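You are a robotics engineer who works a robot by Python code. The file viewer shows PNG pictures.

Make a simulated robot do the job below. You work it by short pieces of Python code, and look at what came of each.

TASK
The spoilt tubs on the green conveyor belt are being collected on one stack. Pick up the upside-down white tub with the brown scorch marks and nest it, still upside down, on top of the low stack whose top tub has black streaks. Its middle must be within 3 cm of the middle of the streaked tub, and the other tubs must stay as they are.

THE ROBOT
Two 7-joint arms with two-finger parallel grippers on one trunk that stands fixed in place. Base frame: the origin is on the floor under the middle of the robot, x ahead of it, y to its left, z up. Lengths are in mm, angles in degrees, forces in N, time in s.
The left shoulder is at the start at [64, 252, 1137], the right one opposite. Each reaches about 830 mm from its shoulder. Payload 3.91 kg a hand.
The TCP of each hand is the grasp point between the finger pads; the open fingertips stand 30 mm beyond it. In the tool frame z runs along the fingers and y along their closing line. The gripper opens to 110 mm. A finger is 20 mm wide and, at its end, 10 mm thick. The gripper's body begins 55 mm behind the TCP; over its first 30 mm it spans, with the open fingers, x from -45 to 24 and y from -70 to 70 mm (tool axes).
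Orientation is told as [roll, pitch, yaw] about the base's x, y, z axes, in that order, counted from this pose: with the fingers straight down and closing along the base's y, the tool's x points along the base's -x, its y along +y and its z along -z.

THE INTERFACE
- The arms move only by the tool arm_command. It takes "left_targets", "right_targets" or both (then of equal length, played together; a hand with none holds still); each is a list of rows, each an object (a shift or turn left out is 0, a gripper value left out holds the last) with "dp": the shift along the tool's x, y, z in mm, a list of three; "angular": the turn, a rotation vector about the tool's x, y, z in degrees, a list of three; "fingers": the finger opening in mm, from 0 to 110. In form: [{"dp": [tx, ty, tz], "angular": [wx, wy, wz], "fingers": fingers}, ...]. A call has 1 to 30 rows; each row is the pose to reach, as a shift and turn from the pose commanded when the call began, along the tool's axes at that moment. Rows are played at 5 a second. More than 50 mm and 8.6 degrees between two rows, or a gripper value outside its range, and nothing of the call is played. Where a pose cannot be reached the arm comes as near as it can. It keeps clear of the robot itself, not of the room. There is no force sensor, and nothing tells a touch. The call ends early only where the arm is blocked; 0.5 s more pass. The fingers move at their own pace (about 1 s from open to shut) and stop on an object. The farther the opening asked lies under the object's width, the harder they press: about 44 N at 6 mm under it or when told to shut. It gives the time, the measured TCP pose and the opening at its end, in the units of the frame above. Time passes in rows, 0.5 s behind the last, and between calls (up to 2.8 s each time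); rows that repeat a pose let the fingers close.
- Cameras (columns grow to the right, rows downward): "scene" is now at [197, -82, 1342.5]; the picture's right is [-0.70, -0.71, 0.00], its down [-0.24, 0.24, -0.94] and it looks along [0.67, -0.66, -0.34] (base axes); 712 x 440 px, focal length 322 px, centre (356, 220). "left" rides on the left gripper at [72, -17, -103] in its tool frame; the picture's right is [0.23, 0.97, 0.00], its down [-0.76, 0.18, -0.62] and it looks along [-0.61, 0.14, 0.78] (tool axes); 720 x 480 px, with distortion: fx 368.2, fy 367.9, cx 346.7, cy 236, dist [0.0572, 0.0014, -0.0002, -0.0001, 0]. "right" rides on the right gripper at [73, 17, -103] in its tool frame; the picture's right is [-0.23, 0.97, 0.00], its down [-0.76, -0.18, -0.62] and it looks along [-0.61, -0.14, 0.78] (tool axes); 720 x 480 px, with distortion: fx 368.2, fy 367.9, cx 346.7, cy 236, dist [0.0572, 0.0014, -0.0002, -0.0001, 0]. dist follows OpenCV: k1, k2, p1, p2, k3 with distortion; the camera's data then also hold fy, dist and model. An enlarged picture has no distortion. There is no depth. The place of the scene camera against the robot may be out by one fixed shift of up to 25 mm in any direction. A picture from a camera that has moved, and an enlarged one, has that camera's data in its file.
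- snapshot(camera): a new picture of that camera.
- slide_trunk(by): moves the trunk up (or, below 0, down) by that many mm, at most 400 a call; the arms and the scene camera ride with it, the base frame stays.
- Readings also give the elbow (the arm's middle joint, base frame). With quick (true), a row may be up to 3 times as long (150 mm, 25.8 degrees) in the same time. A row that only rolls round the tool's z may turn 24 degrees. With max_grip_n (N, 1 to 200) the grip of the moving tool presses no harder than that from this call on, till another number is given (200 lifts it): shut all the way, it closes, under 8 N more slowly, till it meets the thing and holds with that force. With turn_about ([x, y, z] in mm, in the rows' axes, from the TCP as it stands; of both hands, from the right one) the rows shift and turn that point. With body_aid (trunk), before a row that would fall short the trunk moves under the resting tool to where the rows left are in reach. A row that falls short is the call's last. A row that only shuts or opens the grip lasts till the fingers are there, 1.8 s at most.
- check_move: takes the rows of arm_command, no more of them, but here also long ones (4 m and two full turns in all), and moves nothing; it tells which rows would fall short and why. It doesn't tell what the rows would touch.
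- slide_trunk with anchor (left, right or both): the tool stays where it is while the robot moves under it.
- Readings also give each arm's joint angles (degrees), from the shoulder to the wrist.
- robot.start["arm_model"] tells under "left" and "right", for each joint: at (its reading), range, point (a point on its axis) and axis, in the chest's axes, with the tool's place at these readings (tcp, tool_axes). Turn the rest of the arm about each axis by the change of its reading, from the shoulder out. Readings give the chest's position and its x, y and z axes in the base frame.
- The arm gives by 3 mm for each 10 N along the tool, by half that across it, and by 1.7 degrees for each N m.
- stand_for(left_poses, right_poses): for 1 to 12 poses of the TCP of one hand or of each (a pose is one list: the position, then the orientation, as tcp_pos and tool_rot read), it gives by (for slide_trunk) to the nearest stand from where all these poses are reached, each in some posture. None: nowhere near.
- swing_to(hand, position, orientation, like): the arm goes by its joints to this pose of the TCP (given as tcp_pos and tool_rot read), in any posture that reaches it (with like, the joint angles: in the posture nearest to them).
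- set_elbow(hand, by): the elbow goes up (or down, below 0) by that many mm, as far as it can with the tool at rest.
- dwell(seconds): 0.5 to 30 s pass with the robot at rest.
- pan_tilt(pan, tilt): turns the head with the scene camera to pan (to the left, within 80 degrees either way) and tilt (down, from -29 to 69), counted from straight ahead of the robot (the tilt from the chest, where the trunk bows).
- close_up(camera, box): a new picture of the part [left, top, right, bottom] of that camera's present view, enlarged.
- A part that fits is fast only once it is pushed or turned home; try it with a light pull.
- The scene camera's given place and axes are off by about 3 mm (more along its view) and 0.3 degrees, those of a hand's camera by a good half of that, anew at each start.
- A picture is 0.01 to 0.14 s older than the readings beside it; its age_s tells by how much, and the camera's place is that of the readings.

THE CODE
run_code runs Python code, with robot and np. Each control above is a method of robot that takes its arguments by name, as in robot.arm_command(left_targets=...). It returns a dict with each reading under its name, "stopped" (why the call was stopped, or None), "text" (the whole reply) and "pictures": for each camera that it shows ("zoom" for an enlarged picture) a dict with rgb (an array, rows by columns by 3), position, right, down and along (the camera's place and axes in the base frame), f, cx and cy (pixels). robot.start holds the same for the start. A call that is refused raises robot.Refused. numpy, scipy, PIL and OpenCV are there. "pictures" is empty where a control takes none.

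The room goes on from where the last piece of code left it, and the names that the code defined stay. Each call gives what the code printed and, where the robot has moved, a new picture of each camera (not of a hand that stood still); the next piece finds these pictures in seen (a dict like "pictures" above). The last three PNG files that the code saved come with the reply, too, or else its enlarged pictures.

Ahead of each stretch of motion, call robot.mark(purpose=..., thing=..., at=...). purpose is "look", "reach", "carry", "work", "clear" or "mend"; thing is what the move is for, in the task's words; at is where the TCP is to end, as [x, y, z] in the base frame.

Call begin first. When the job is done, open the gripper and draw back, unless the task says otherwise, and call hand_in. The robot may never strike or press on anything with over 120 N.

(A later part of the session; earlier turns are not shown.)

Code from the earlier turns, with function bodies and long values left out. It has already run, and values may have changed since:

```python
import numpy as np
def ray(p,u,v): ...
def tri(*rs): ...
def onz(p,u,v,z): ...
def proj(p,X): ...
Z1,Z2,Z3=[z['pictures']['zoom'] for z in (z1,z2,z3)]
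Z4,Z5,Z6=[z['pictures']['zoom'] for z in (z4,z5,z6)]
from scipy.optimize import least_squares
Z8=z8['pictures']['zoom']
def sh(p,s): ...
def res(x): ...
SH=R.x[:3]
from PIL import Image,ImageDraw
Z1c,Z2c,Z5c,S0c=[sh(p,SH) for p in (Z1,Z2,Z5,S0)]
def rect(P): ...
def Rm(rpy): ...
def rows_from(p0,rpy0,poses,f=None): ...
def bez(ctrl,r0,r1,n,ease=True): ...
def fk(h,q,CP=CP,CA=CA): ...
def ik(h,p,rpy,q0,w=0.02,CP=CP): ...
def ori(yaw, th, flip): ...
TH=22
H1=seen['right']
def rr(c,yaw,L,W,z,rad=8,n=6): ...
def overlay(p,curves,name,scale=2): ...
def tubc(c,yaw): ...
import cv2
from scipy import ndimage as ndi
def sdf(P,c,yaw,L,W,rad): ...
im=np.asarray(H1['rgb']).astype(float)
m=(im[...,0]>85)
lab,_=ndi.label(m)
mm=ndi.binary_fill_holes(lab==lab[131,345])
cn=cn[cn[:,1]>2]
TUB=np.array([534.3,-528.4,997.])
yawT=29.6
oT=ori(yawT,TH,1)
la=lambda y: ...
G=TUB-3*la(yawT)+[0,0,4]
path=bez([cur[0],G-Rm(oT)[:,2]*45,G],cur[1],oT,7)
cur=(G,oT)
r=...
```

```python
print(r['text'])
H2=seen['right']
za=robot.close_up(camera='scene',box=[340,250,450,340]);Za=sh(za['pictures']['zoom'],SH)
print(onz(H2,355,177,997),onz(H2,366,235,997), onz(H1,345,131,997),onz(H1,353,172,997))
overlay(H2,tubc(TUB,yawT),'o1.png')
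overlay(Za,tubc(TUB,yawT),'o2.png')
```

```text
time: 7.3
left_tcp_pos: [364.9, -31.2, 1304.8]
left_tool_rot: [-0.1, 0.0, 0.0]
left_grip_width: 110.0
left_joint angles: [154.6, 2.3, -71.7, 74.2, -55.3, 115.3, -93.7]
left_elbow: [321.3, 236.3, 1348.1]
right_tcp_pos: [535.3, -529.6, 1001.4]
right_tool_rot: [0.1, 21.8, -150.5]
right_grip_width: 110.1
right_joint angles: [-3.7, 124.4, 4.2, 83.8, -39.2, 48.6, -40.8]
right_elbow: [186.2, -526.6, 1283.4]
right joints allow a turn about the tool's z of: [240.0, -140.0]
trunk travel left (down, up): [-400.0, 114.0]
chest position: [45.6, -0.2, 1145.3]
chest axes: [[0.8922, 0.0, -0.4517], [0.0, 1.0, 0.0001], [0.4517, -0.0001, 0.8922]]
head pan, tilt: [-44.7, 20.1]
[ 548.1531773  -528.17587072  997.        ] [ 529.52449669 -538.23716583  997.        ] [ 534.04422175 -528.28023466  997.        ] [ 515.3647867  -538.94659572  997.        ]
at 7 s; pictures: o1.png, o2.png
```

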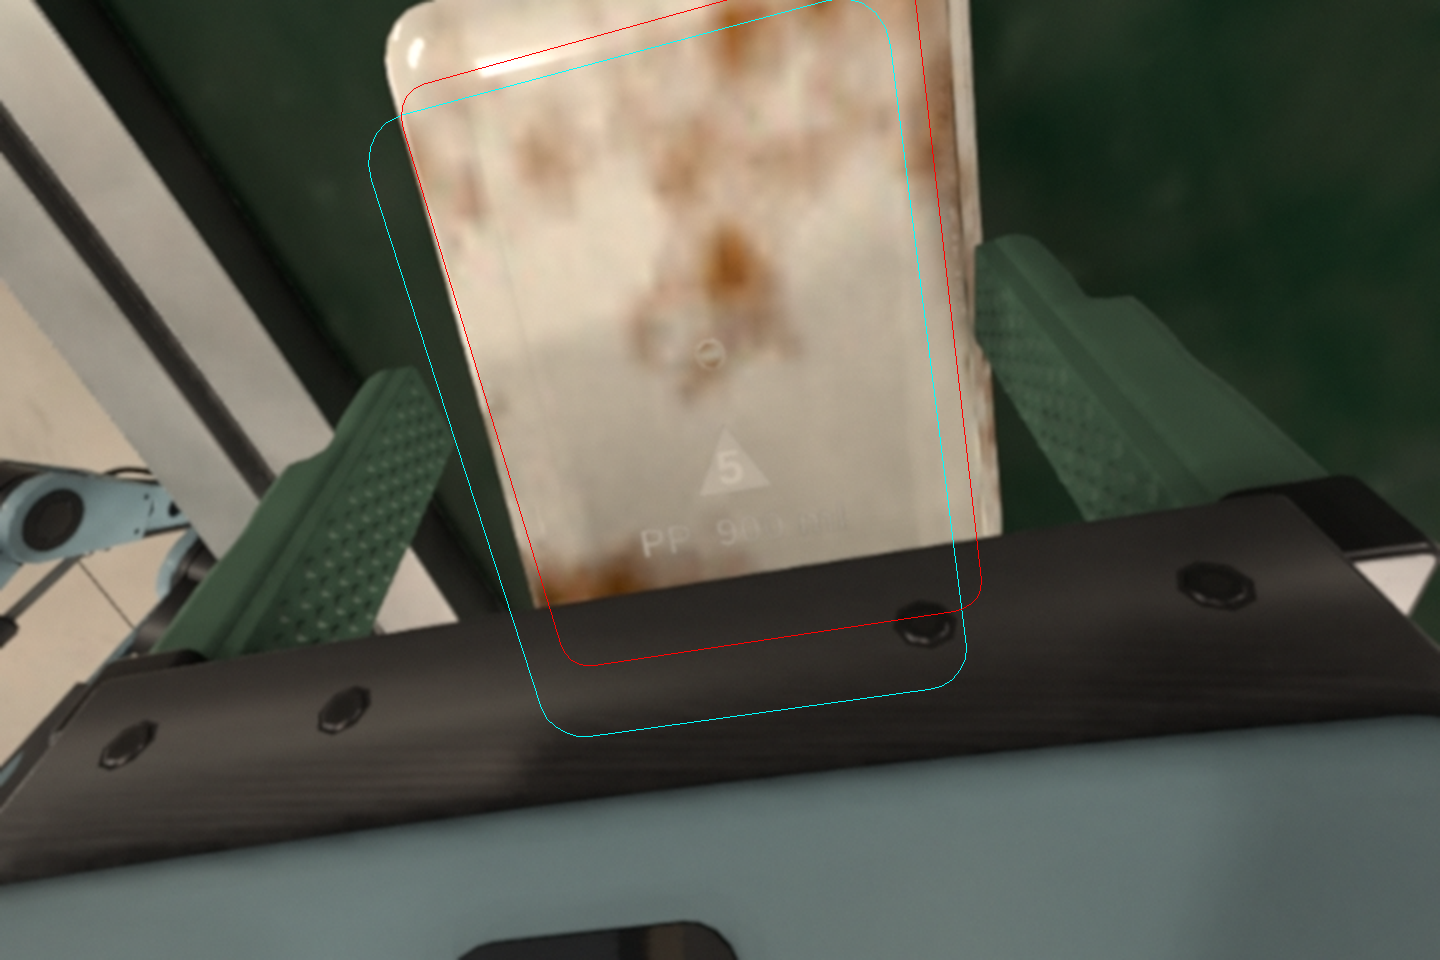

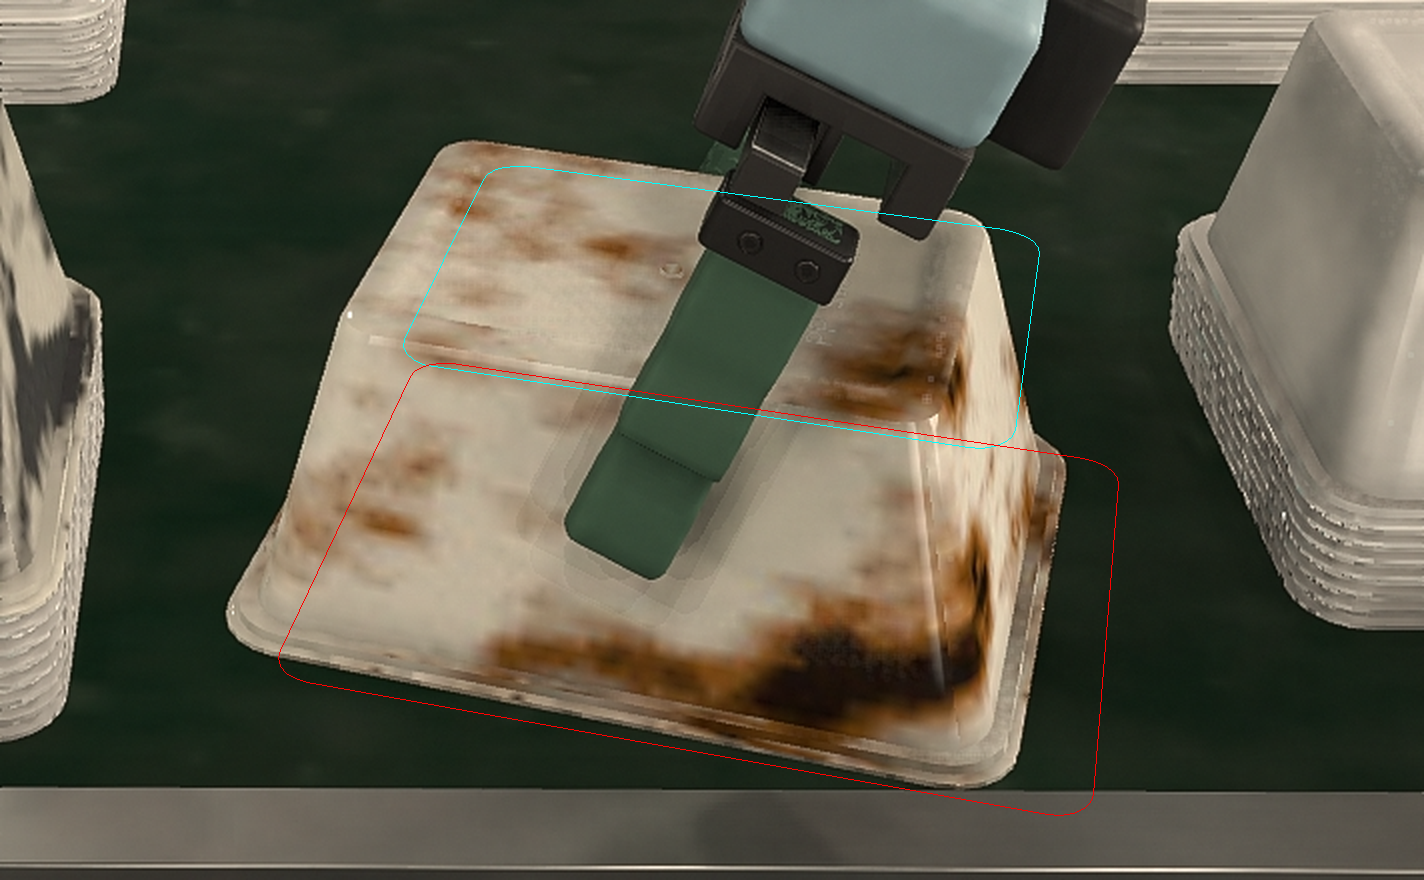

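```python
s=robot.snapshot(camera='right');print(s['text'])
H3=s['pictures']['right'];print(H3['position'],H2['position'])
d=onz(H3,355,177,997);print(d)
print(tri(ray(H3,355,177),ray(Za,336,135)))
T2=np.array([548.2,-528.2,997]);
def tubc(c,yaw): return [(rr(c,yaw,118,84,c[2]),'cyan'),(rr(c,yaw,160,126,c[2]-64,14),'red')]
overlay(H3,tubc(T2,28.6),'o1.png')
overlay(Za,tubc(T2,28.6),'o2.png')
```

```text
taken
[ 567.7 -529.9 1123.9] [ 567.7 -529.9 1123.9]
[ 548.1531773  -528.17587072  997.        ]
(array([ 548.4, -528. ,  997. ]), [0.3, 0.3])
at 7 s; pictures: o1.png, o2.png
```

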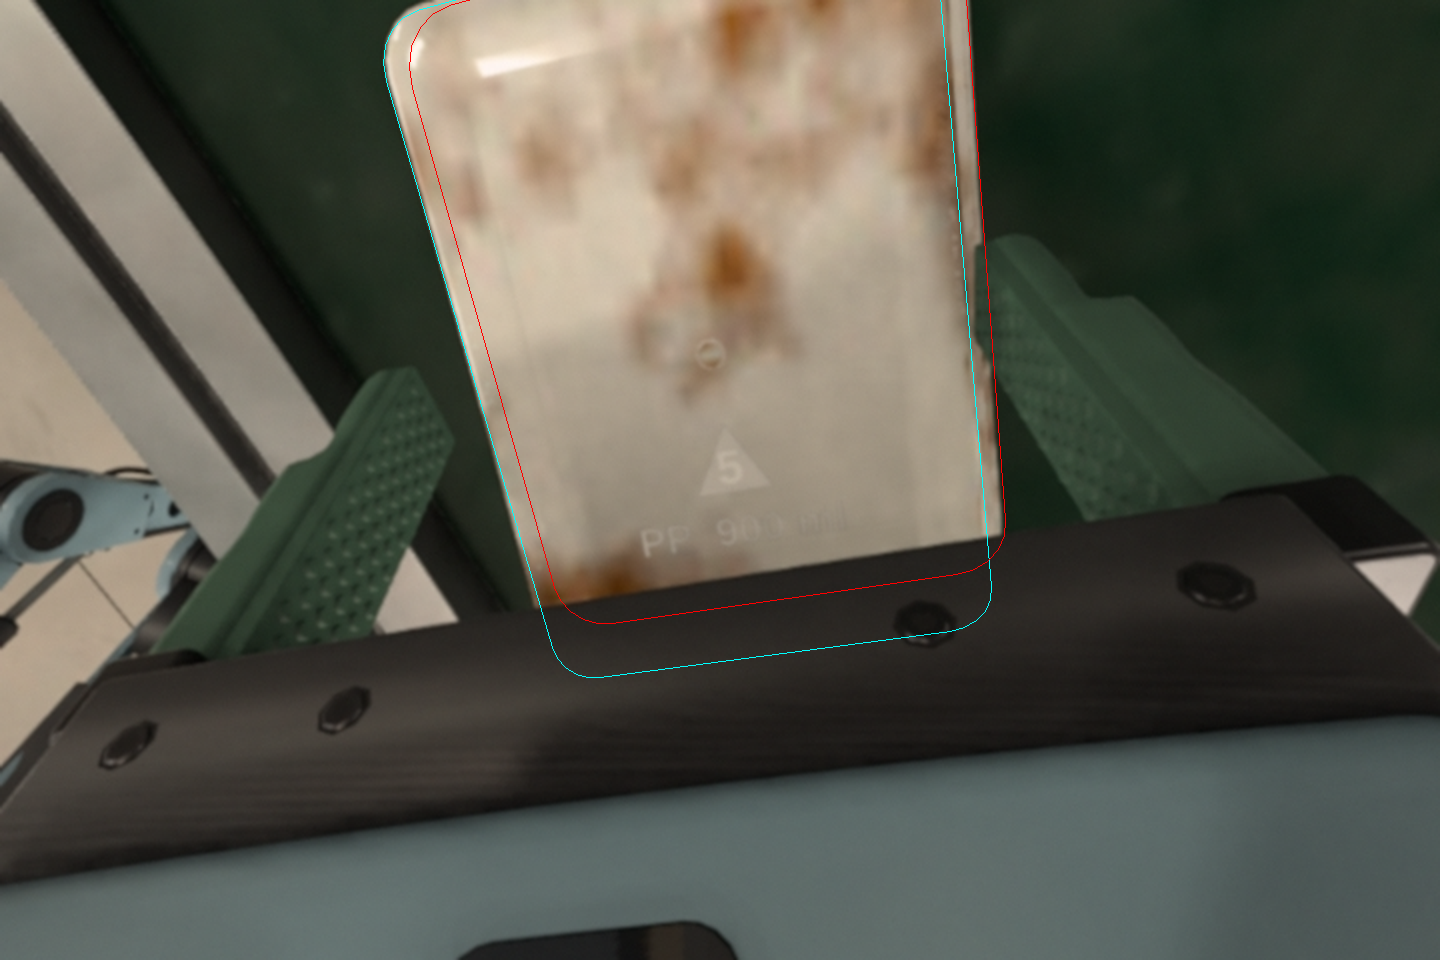

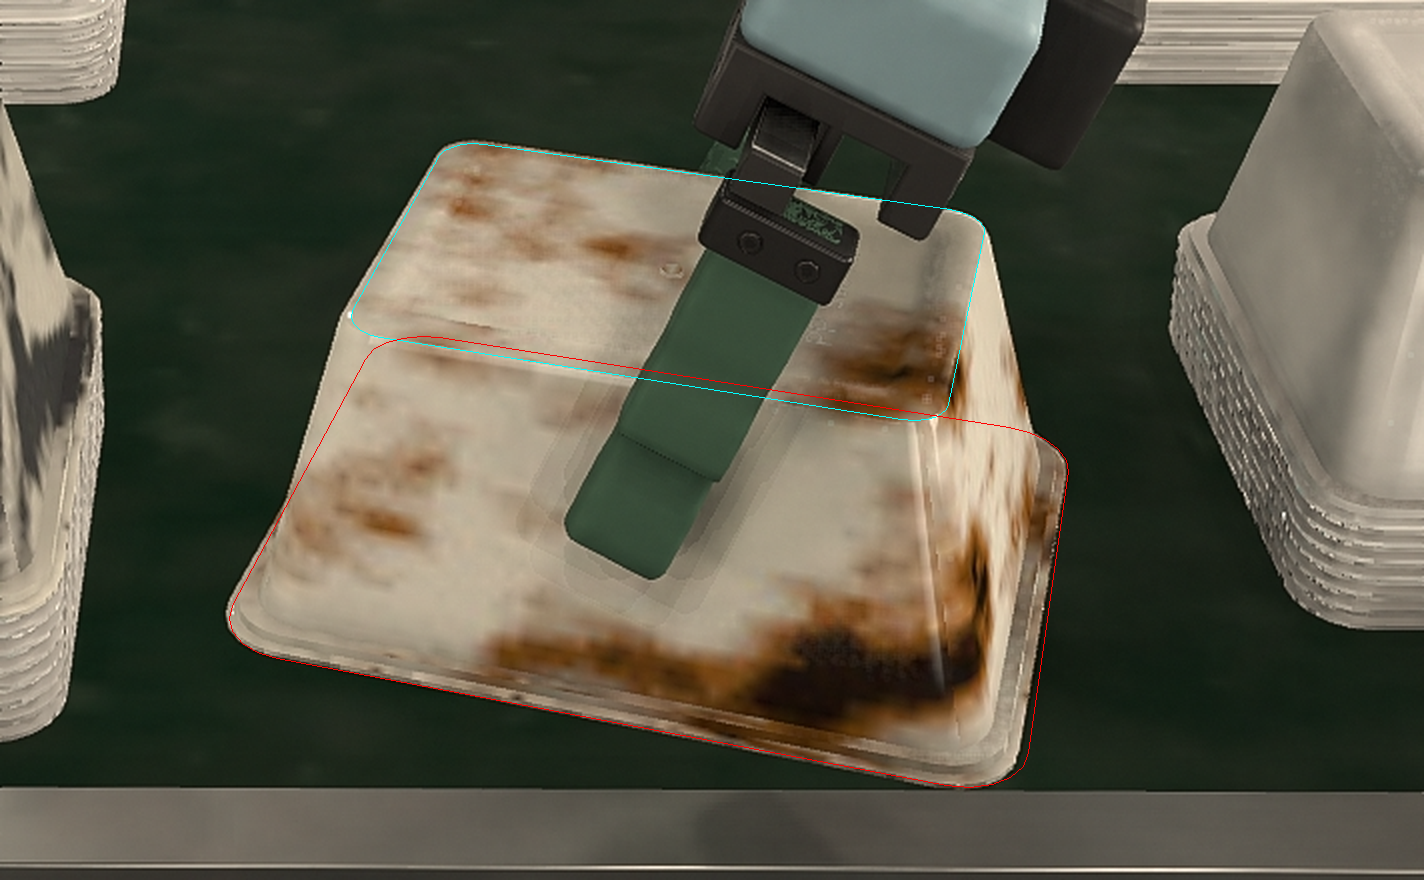

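```python
T2=np.array([548.3,-528.1,997]);yaw2=28.6
o2=ori(yaw2,TH,1)
G2=T2-3*la(yaw2)+[0,0,4]
pm=np.array([535.3,-529.6,1001.4]);rm=[0.1,21.8,-150.5]
start=(cur[0]+pm)/2
path=bez([start,G2],cur[1],o2,3)
robot.mark(purpose='reach',thing='upside-down white tub with brown scorch marks',at=G2.round(1).tolist())
rows=rows_from(start,cur[1],path)
rows.append(dict(rows[-1],fingers=0))
r=robot.arm_command(right_targets=rows,max_grip_n=10);print(G2);print(r['text'])
cur=(G2,o2)
```

```text
[ 545.66605107 -529.53607557 1001.        ]
time: 9.6
left_tcp_pos: [364.9, -31.1, 1304.8]
left_tool_rot: [-0.1, 0.0, 0.0]
left_grip_width: 110.0
left_joint angles: [154.6, 2.3, -71.7, 74.2, -55.3, 115.3, -93.7]
left_elbow: [321.3, 236.3, 1348.1]
right_tcp_pos: [547.0, -531.3, 1001.2]
right_tool_rot: [0.0, 21.9, -151.4]
right_grip_width: 94.5
right_joint angles: [-6.8, 125.3, 6.4, 81.1, -37.9, 49.1, -40.9]
right_elbow: [195.7, -522.2, 1281.0]
right joints allow a turn about the tool's z of: [240.0, -140.0]
trunk travel left (down, up): [-400.0, 114.0]
chest position: [45.6, -0.1, 1145.3]
chest axes: [[0.8922, 0.0, -0.4517], [0.0, 1.0, 0.0], [0.4517, 0.0, 0.8922]]
head pan, tilt: [-44.7, 20.1]
at 10 s; pictures: scene, right
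```

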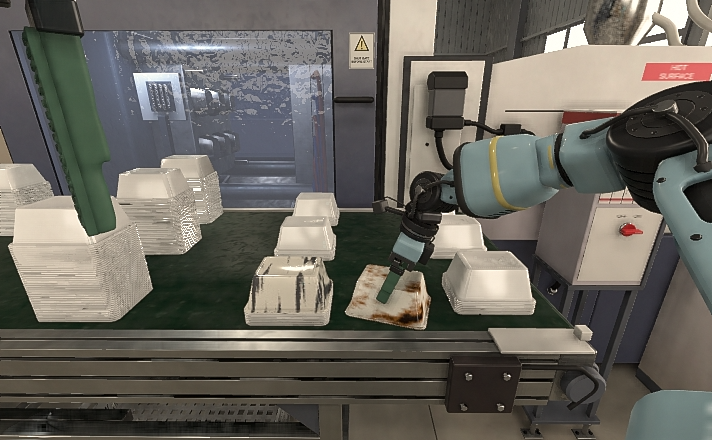

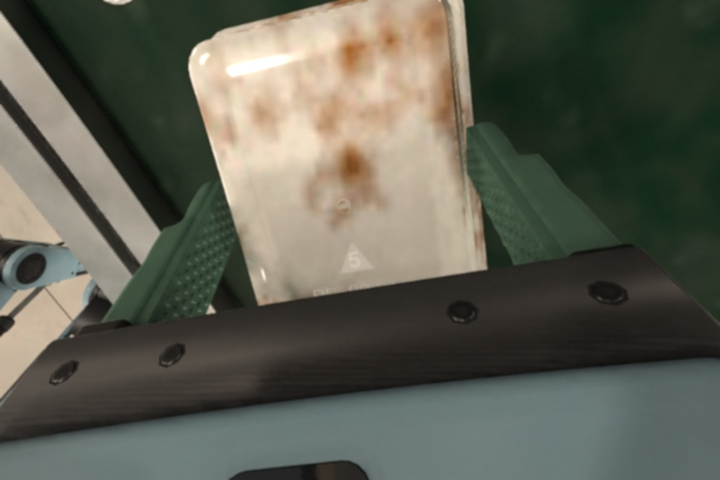

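```python
H4=seen['right']
print('held dot',onz(H4,343,205,997),onz(H4,354,260,997))
zb=robot.close_up(camera='scene',box=[235,245,345,335]);Zb=sh(zb['pictures']['zoom'],SH)
def stkc(c,yaw): return tubc(c,yaw)+[(rr(c,yaw,160,126,931,14),'yellow')]
STK=np.array([683,-380,1027.]);yawS=45.
overlay(Zb,stkc(STK,yawS),'o1.png')
overlay(Z4,stkc(STK,yawS),'o2.png')
overlay(Z8,stkc(STK,yawS),'o3.png')
```

```text
held dot [ 548.71785434 -529.41929748  997.        ] [ 529.91790402 -539.16840598  997.        ]
at 10 s; pictures: o1.png, o2.png, o3.png
```

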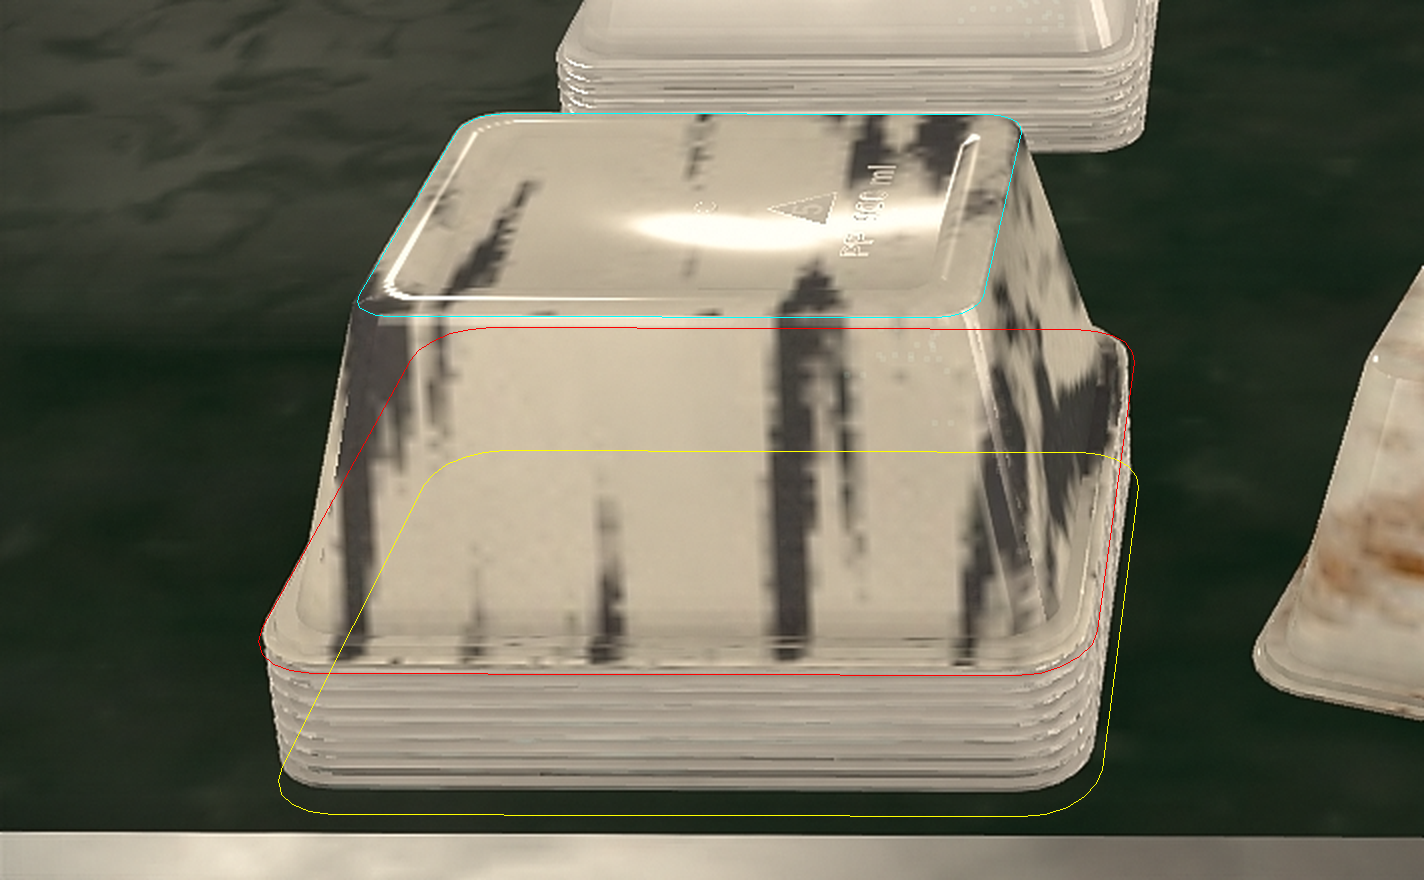

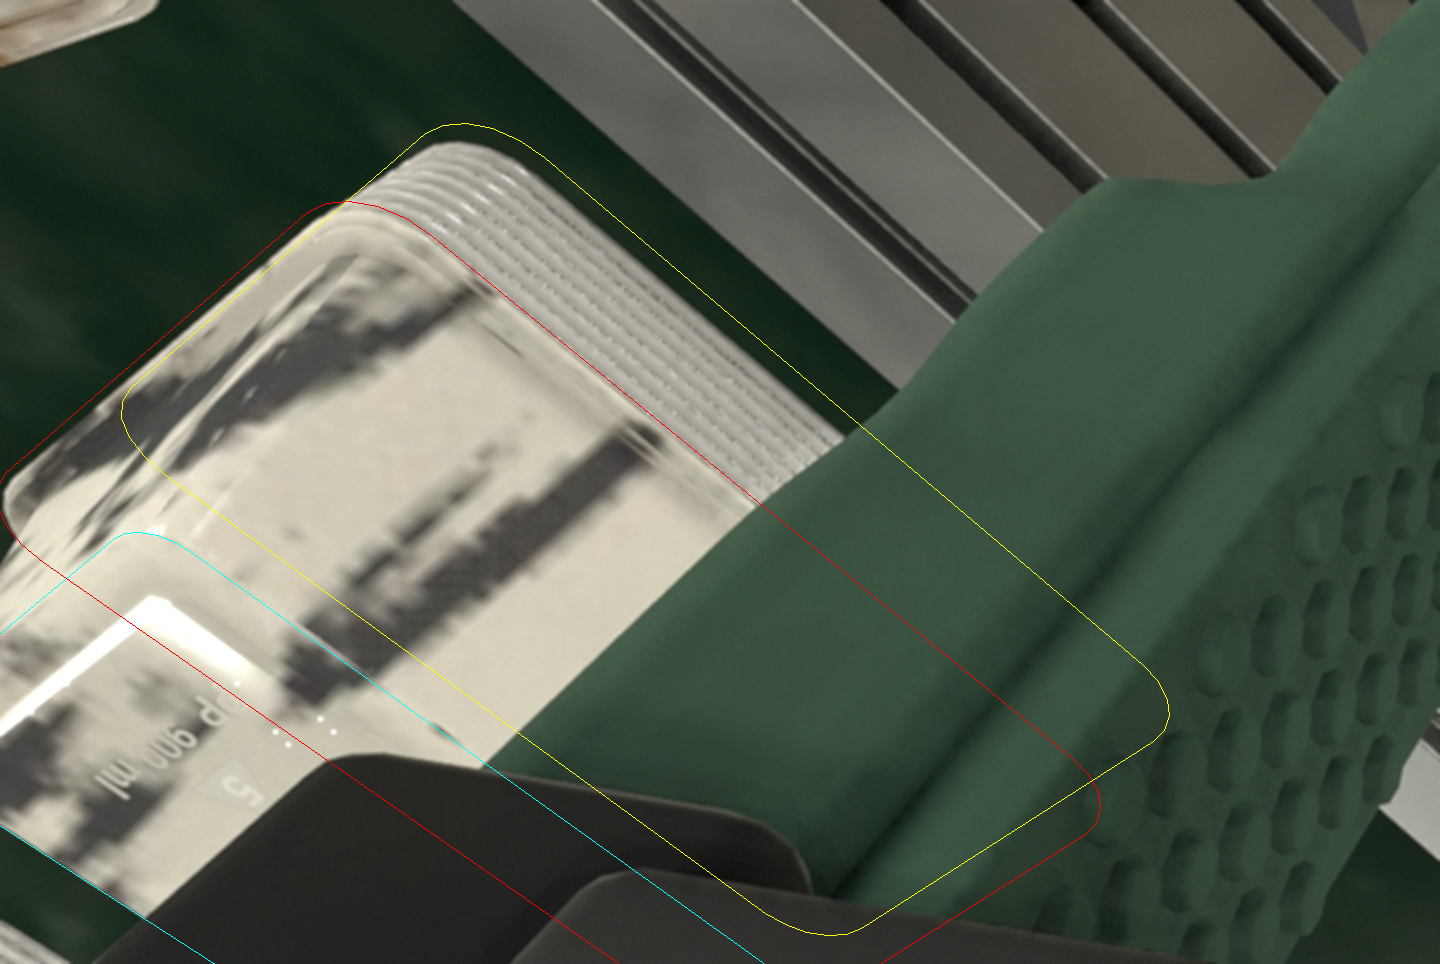

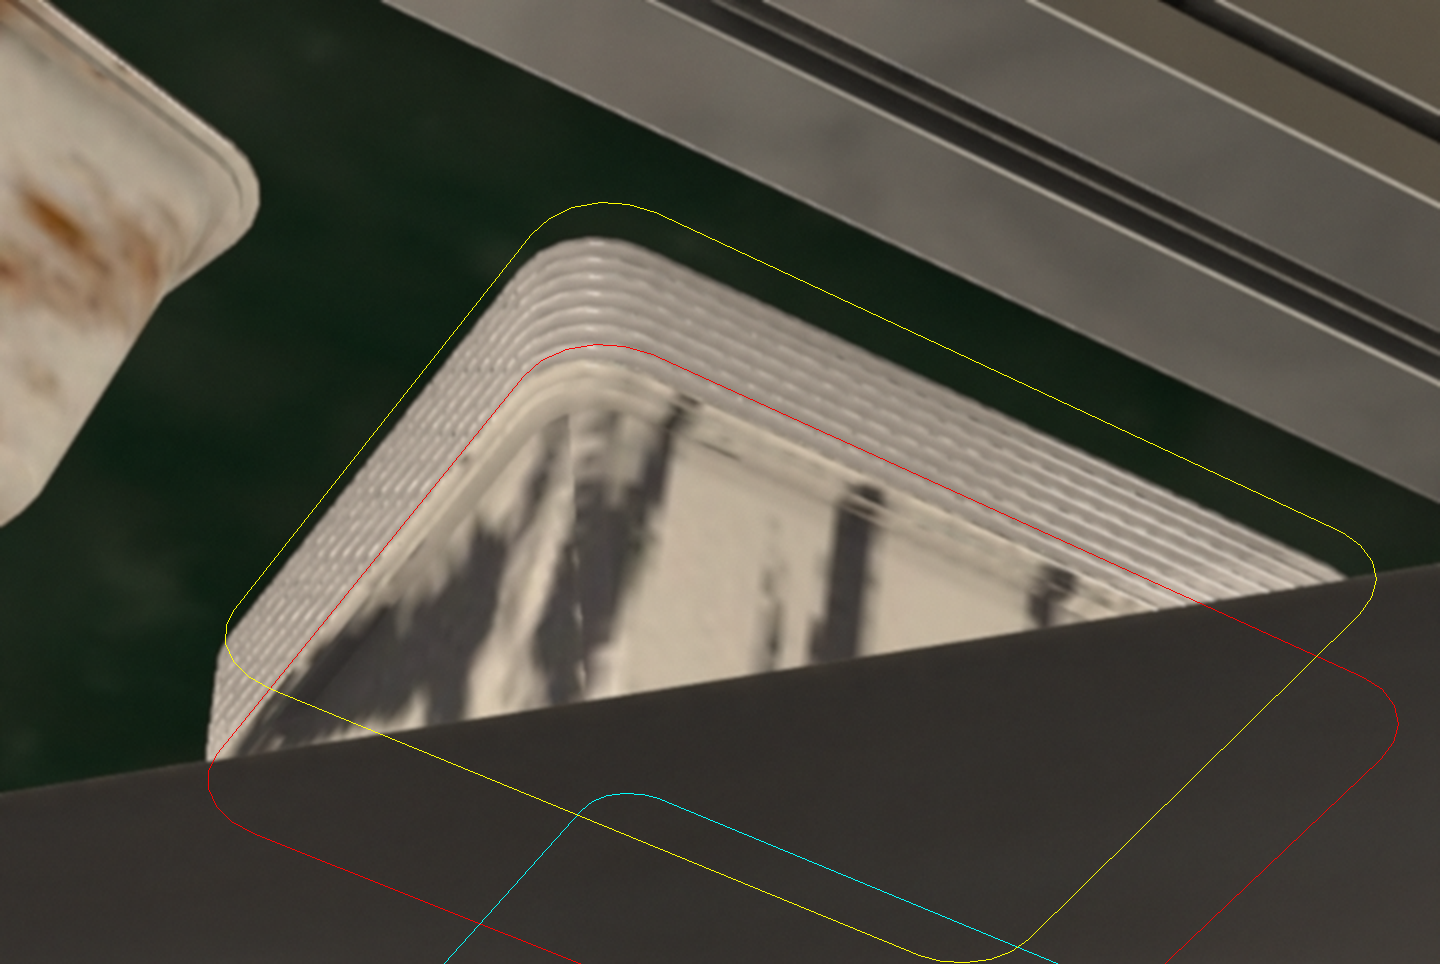

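```python
def lat(P,c,yaw): 
    t=np.radians(yaw);return (P[:2]-c[:2])@[-np.sin(t),np.cos(t)]
cT=onz(Za,335.5,134.5,997)
for zb_ in (931,932,933,934):
    a=onz(Za,145,330,zb_);b=onz(Za,470,392,zb_)
    yT=np.degrees(np.arctan2(*(a-b)[[1,0]]))
    hw=lat((a+b)/2,cT,yT)
    a=onz(Zb,175,394,zb_);b=onz(Zb,505,395.5,zb_)
    yS=np.degrees(np.arctan2(*(a-b)[[1,0]]))
    zs=np.arange(1015,1035,0.1)
    e=[abs(lat((a+b)/2,onz(Zb,353,103.5,z),yS)-hw) for z in zs]
    z=zs[np.argmin(e)]
    print(zb_,round(yT,1),round(hw,1),round(yS,1),onz(Zb,353,103.5,z).round(1))
print(tri(ray(Zb,404,105),ray(Z4,119,393)))
```

```text
931 28.4 60.7 44.9 [ 687.3 -382.6 1024.6]
932 28.4 61.9 44.9 [ 687.3 -382.6 1024.6]
933 28.4 63.2 44.9 [ 687.3 -382.6 1024.6]
934 28.4 64.5 44.9 [ 687.3 -382.6 1024.6]
(array([ 665.8, -392.4, 1028.4]), [0.0, 0.0])
at 10 s; pictures: none, as the robot has not moved
```

```python
STK=np.array([687.3,-382.6,1024.6]);yawS=44.9
pm=np.array(r['right_tcp_pos']);rm=r['right_tool_rot']
held=np.array([548.7,-529.4,997]);off=Rm(rm).T@(held-pm)   # tub top centre in tool frame
oS=ori(yawS+0.3,TH,1)
hov=STK+[0,0,66+14]-Rm(oS)@off
path=bez([pm,pm+[0,0,135],(pm+[0,0,135])*0.65+0.35*(hov+[0,0,25]),hov],rm,oS,16)
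for p,o in path:
    c=p+Rm(o)@off;yaw=o[2]+180
    rim=rr(c,yaw,160,126,c[2]-66,14,12)
    zr=c[2]-66;k=np.clip((STK[2]-zr)/62,0,1)
    dxy=sdf(rim,STK,yawS,118+42*k,84+42*k,12).min()
    print(p.round(0),'rim above stack top',round(zr-STK[2],1),'side gap',round(dxy,1))
rows=rows_from(pm,rm,path)
print(robot.check_move(right_targets=rows)['text'])
```

```text
[ 547. -531. 1010.] rim above stack top -85.3 side gap 30.8
[ 547. -531. 1022.] rim above stack top -73.1 side gap 30.7
[ 548. -530. 1037.] rim above stack top -57.7 side gap 31.2
[ 551. -528. 1055.] rim above stack top -39.8 side gap 34.8
[ 555. -523. 1074.] rim above stack top -20.4 side gap 36.0
[ 562. -515. 1093.] rim above stack top -1.4 side gap 32.5
[ 574. -503. 1109.] rim above stack top 14.2 side gap 17.0
[ 589. -488. 1118.] rim above stack top 23.6 side gap -3.0
[ 605. -471. 1122.] rim above stack top 27.5 side gap -6.0
[ 621. -454. 1123.] rim above stack top 27.8 side gap -3.4
[ 636. -438. 1121.] rim above stack top 26.2 side gap -0.9
[ 650. -423. 1118.] rim above stack top 23.6 side gap 1.4
[ 662. -411. 1115.] rim above stack top 20.7 side gap 3.4
[ 672. -400. 1113.] rim above stack top 17.9 side gap 9.9
[ 681. -391. 1110.] rim above stack top 15.6 side gap 19.1
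[ 686. -385. 1109.] rim above stack top 14.0 side gap 25.9
every row is in reach
at 10 s; pictures: scene
```

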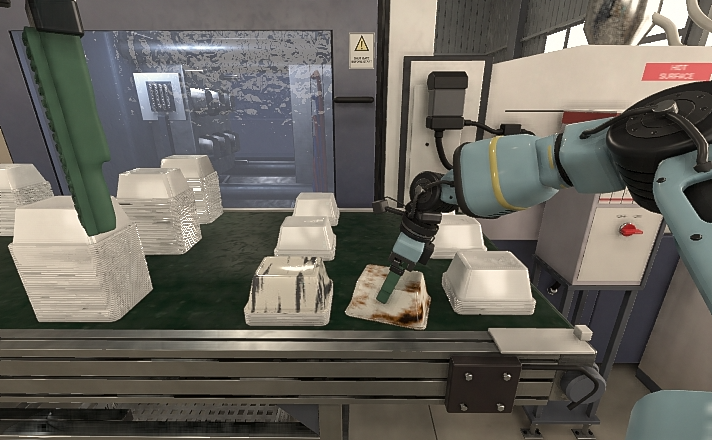

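```python
robot.mark(purpose='carry',thing='scorched tub onto the low stack with the black-streaked top tub',at=hov.round(1).tolist())
r=robot.arm_command(right_targets=rows);print(hov,oS);print(r['text'])
zc=robot.close_up(camera='scene',box=[215,190,365,335]);Zc=sh(zc['pictures']['zoom'],SH)
```

```text
[ 686.20849686 -384.91168194 1108.79580117] [0, 22, -134.8]
time: 13.2
left_tcp_pos: [365.0, -30.9, 1304.8]
left_tool_rot: [-0.1, 0.0, 0.0]
left_grip_width: 110.0
left_joint angles: [154.1, 2.4, -71.9, 74.7, -55.4, 115.0, -93.6]
left_elbow: [322.3, 241.7, 1349.8]
right_tcp_pos: [685.4, -382.8, 1107.1]
right_tool_rot: [0.0, 22.2, -135.0]
right_grip_width: 91.0
right_joint angles: [-33.6, 147.0, 44.8, 43.9, -37.7, 74.5, -46.3]
right_elbow: [324.2, -414.0, 1265.3]
right joints allow a turn about the tool's z of: [210.0, -130.0]
trunk travel left (down, up): [-400.0, 114.0]
chest position: [44.9, 0.3, 1147.8]
chest axes: [[0.894, 0.0, -0.448], [0.0, 1.0, -0.0001], [0.448, 0.0001, 0.894]]
head pan, tilt: [-44.7, 20.1]
at 13 s; pictures: scene, right, 043_zoom.png
```

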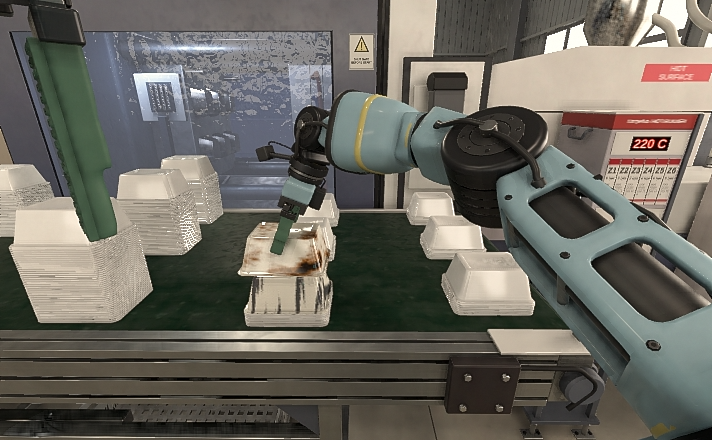

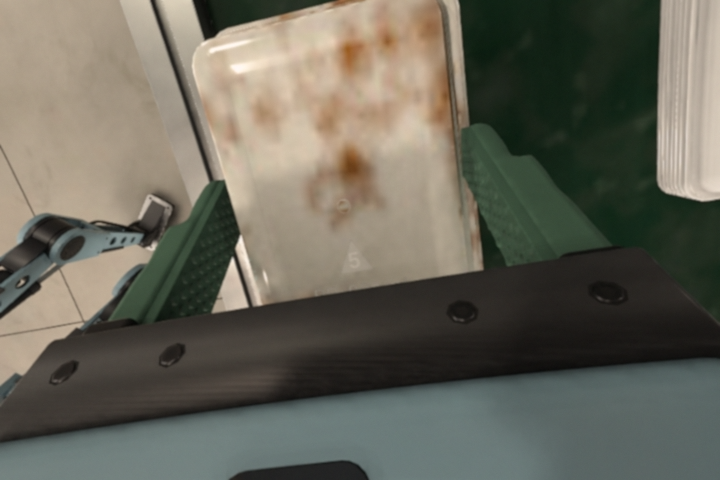

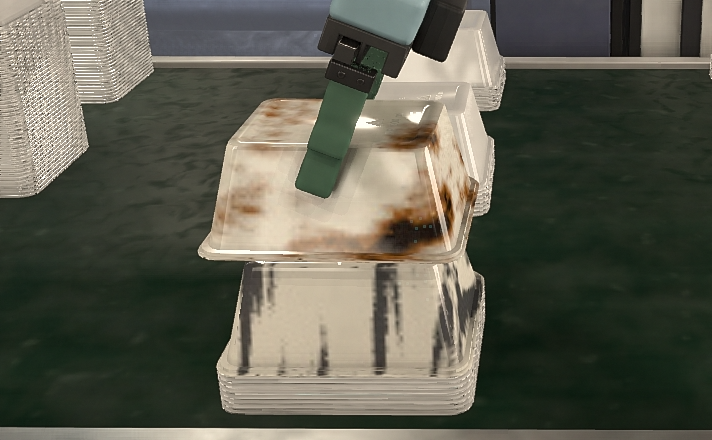

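```python
H5=seen['right']
zd=robot.close_up(camera='scene',box=[228,212,340,290]);Zd=sh(zd['pictures']['zoom'],SH)
pm=np.array(r['right_tcp_pos']);rm=r['right_tool_rot']
c=pm+Rm(rm)@off;print(c)
for z in (0,-3,-6,-9): print(z,onz(H5,343,205,c[2]+z).round(1))
c1=onz(H5,343,205,c[2]-5)
overlay(H5,tubc(c1,44.6),'o1.png')
overlay(Zd,tubc(c1,44.6),'o2.png')
overlay(Zc,tubc(c1,44.6)+tubc(STK,yawS)+[(rr(STK,yawS,160,126,933,14),'yellow')],'o3.png')
```

```text
[ 686.50991172 -380.48179624 1102.91263481]
0 [ 685.7 -379.7 1102.9]
-3 [ 685.  -379.8 1099.9]
-6 [ 684.3 -379.9 1096.9]
-9 [ 683.6 -380.  1093.9]
at 13 s; pictures: o1.png, o2.png, o3.png
```

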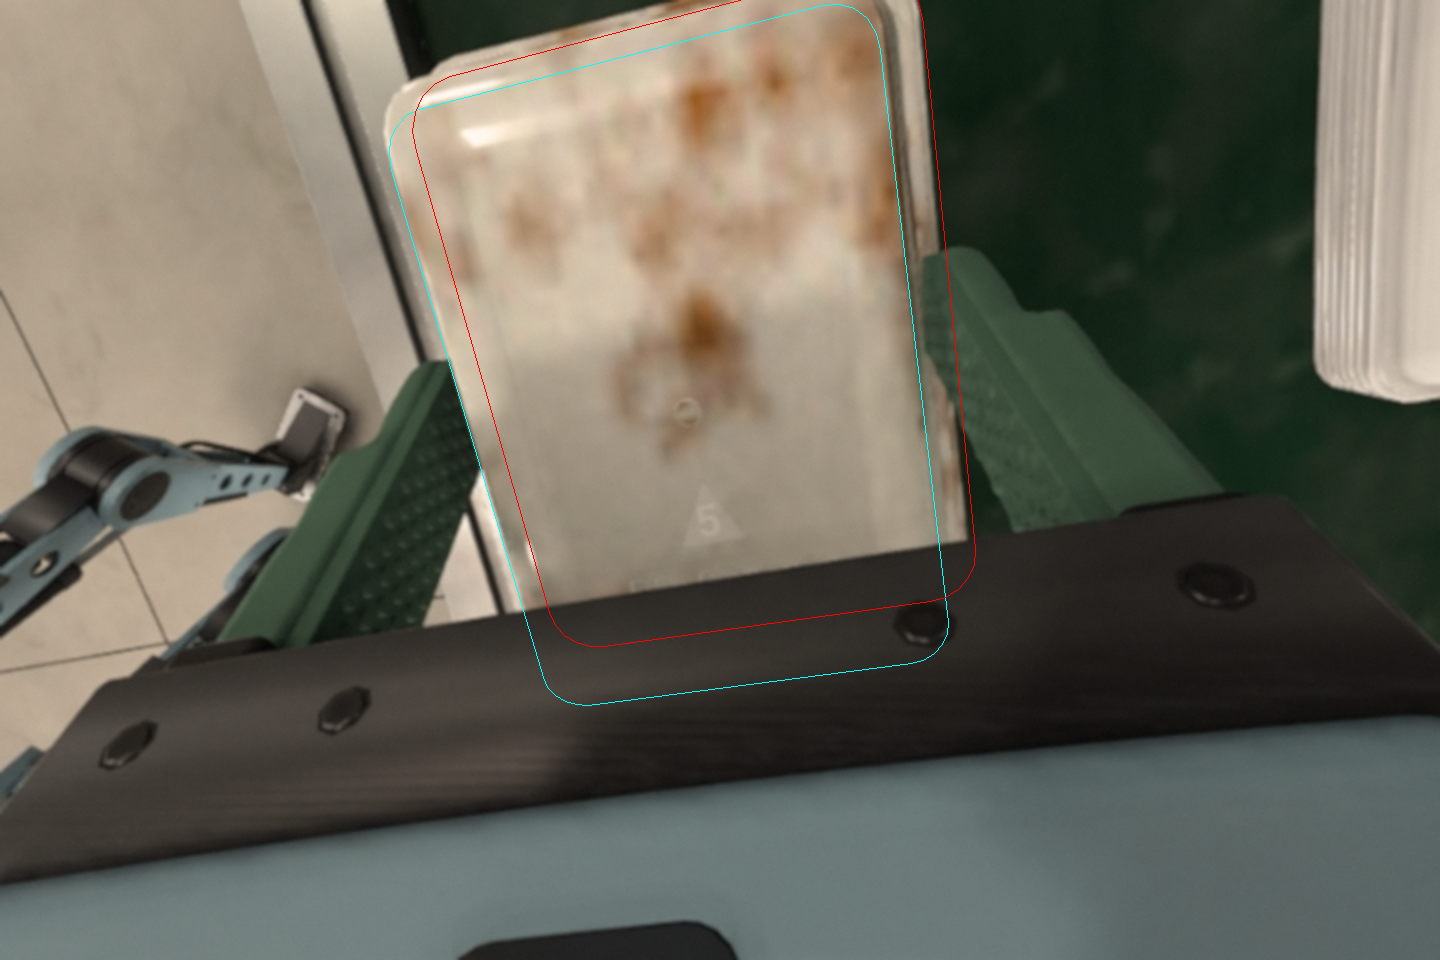

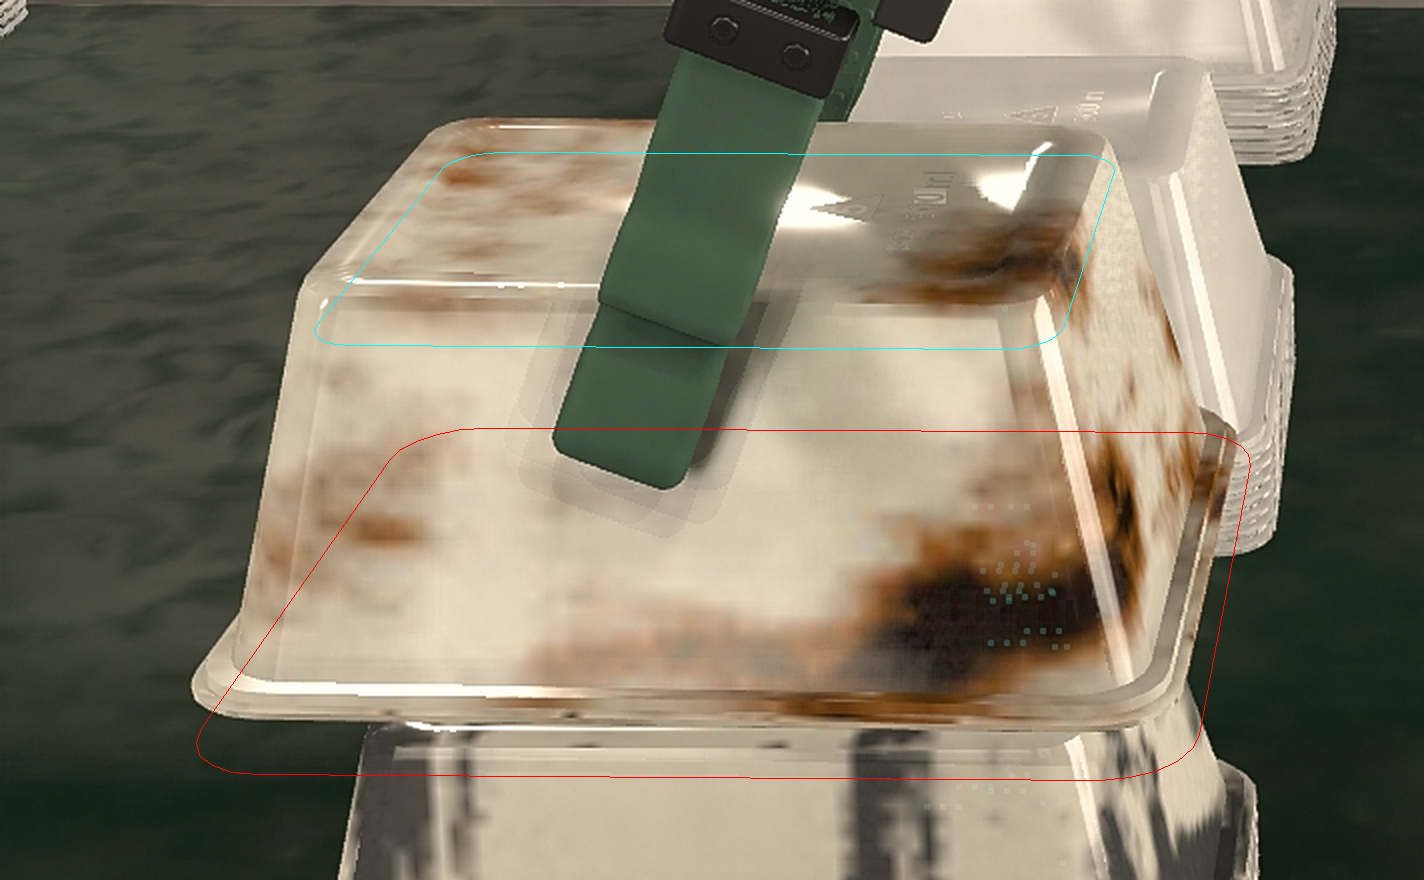

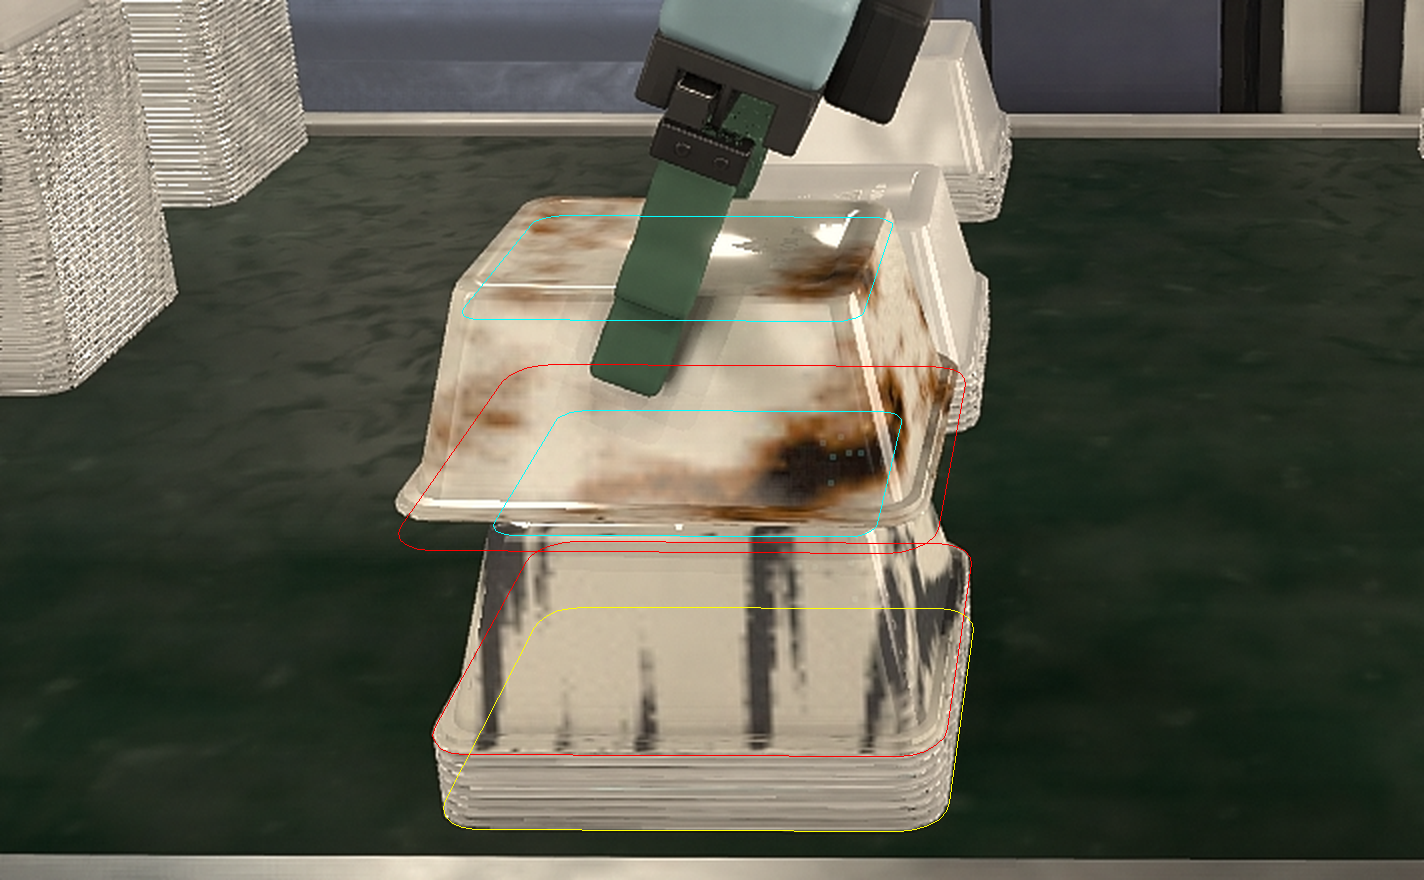

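```python
print(tri(ray(Zd,425.5,104),ray(H5,354,260)), 'expected', onz(H5,354,260,c[2]).round(1))
held=onz(H5,343,205,c[2]);off=Rm(rm).T@(held-pm)
oS2=[0,22.0,-134.8]
tgt=STK+[0,0,4+20]-Rm(oS2)@off
path=bez([pm,[tgt[0],tgt[1],pm[2]-12],tgt],rm,oS2,8)
rows=rows_from(pm,rm,path)
t=robot.check_move(right_targets=rows)['text'];print(t)
if t.startswith('every'):
    robot.mark(purpose='carry',thing='scorched tub onto the low stack with the black-streaked top tub',at=(tgt-[0,0,17]).round(1).tolist())
    r=robot.arm_command(right_targets=rows);print(tgt);print(r['text'])
    ze=robot.close_up(camera='scene',box=[228,235,345,335]);Ze=sh(ze['pictures']['zoom'],SH)
    pm=np.array(r['right_tcp_pos']);rm=r['right_tool_rot'];c=pm+Rm(rm)@off;print(c)
    overlay(Ze,tubc(c,44.9)+tubc(STK,yawS)[1:]+[(rr(STK,yawS,160,126,933,14),'yellow')],'o1.png')
```

```text
(array([ 670.8, -394.2, 1104.2]), [0.2, 0.2]) expected [ 670.2 -394.6 1102.9]
every row is in reach
[ 687.06691847 -385.71521953 1052.79568003]
time: 15.1
left_tcp_pos: [364.9, -31.3, 1304.9]
left_tool_rot: [-0.1, 0.0, 0.0]
left_grip_width: 110.0
left_joint angles: [155.3, 2.0, -71.4, 73.5, -55.2, 115.8, -93.9]
left_elbow: [322.4, 236.5, 1345.1]
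right_tcp_pos: [685.1, -385.8, 1055.7]
right_tool_rot: [0.1, 22.0, -134.6]
right_grip_width: 91.0
right_joint angles: [-35.5, 144.7, 44.3, 48.9, -38.8, 68.8, -46.3]
right_elbow: [326.7, -423.5, 1242.2]
right joints allow a turn about the tool's z of: [220.0, -130.0]
trunk travel left (down, up): [-400.0, 114.0]
chest position: [46.3, -0.3, 1141.1]
chest axes: [[0.8892, 0.0001, -0.4575], [0.0, 1.0, 0.0001], [0.4575, -0.0001, 0.8892]]
head pan, tilt: [-44.8, 20.1]
[ 685.32907792 -382.68890258 1051.50104218]
at 15 s; pictures: scene, right, o1.png
```

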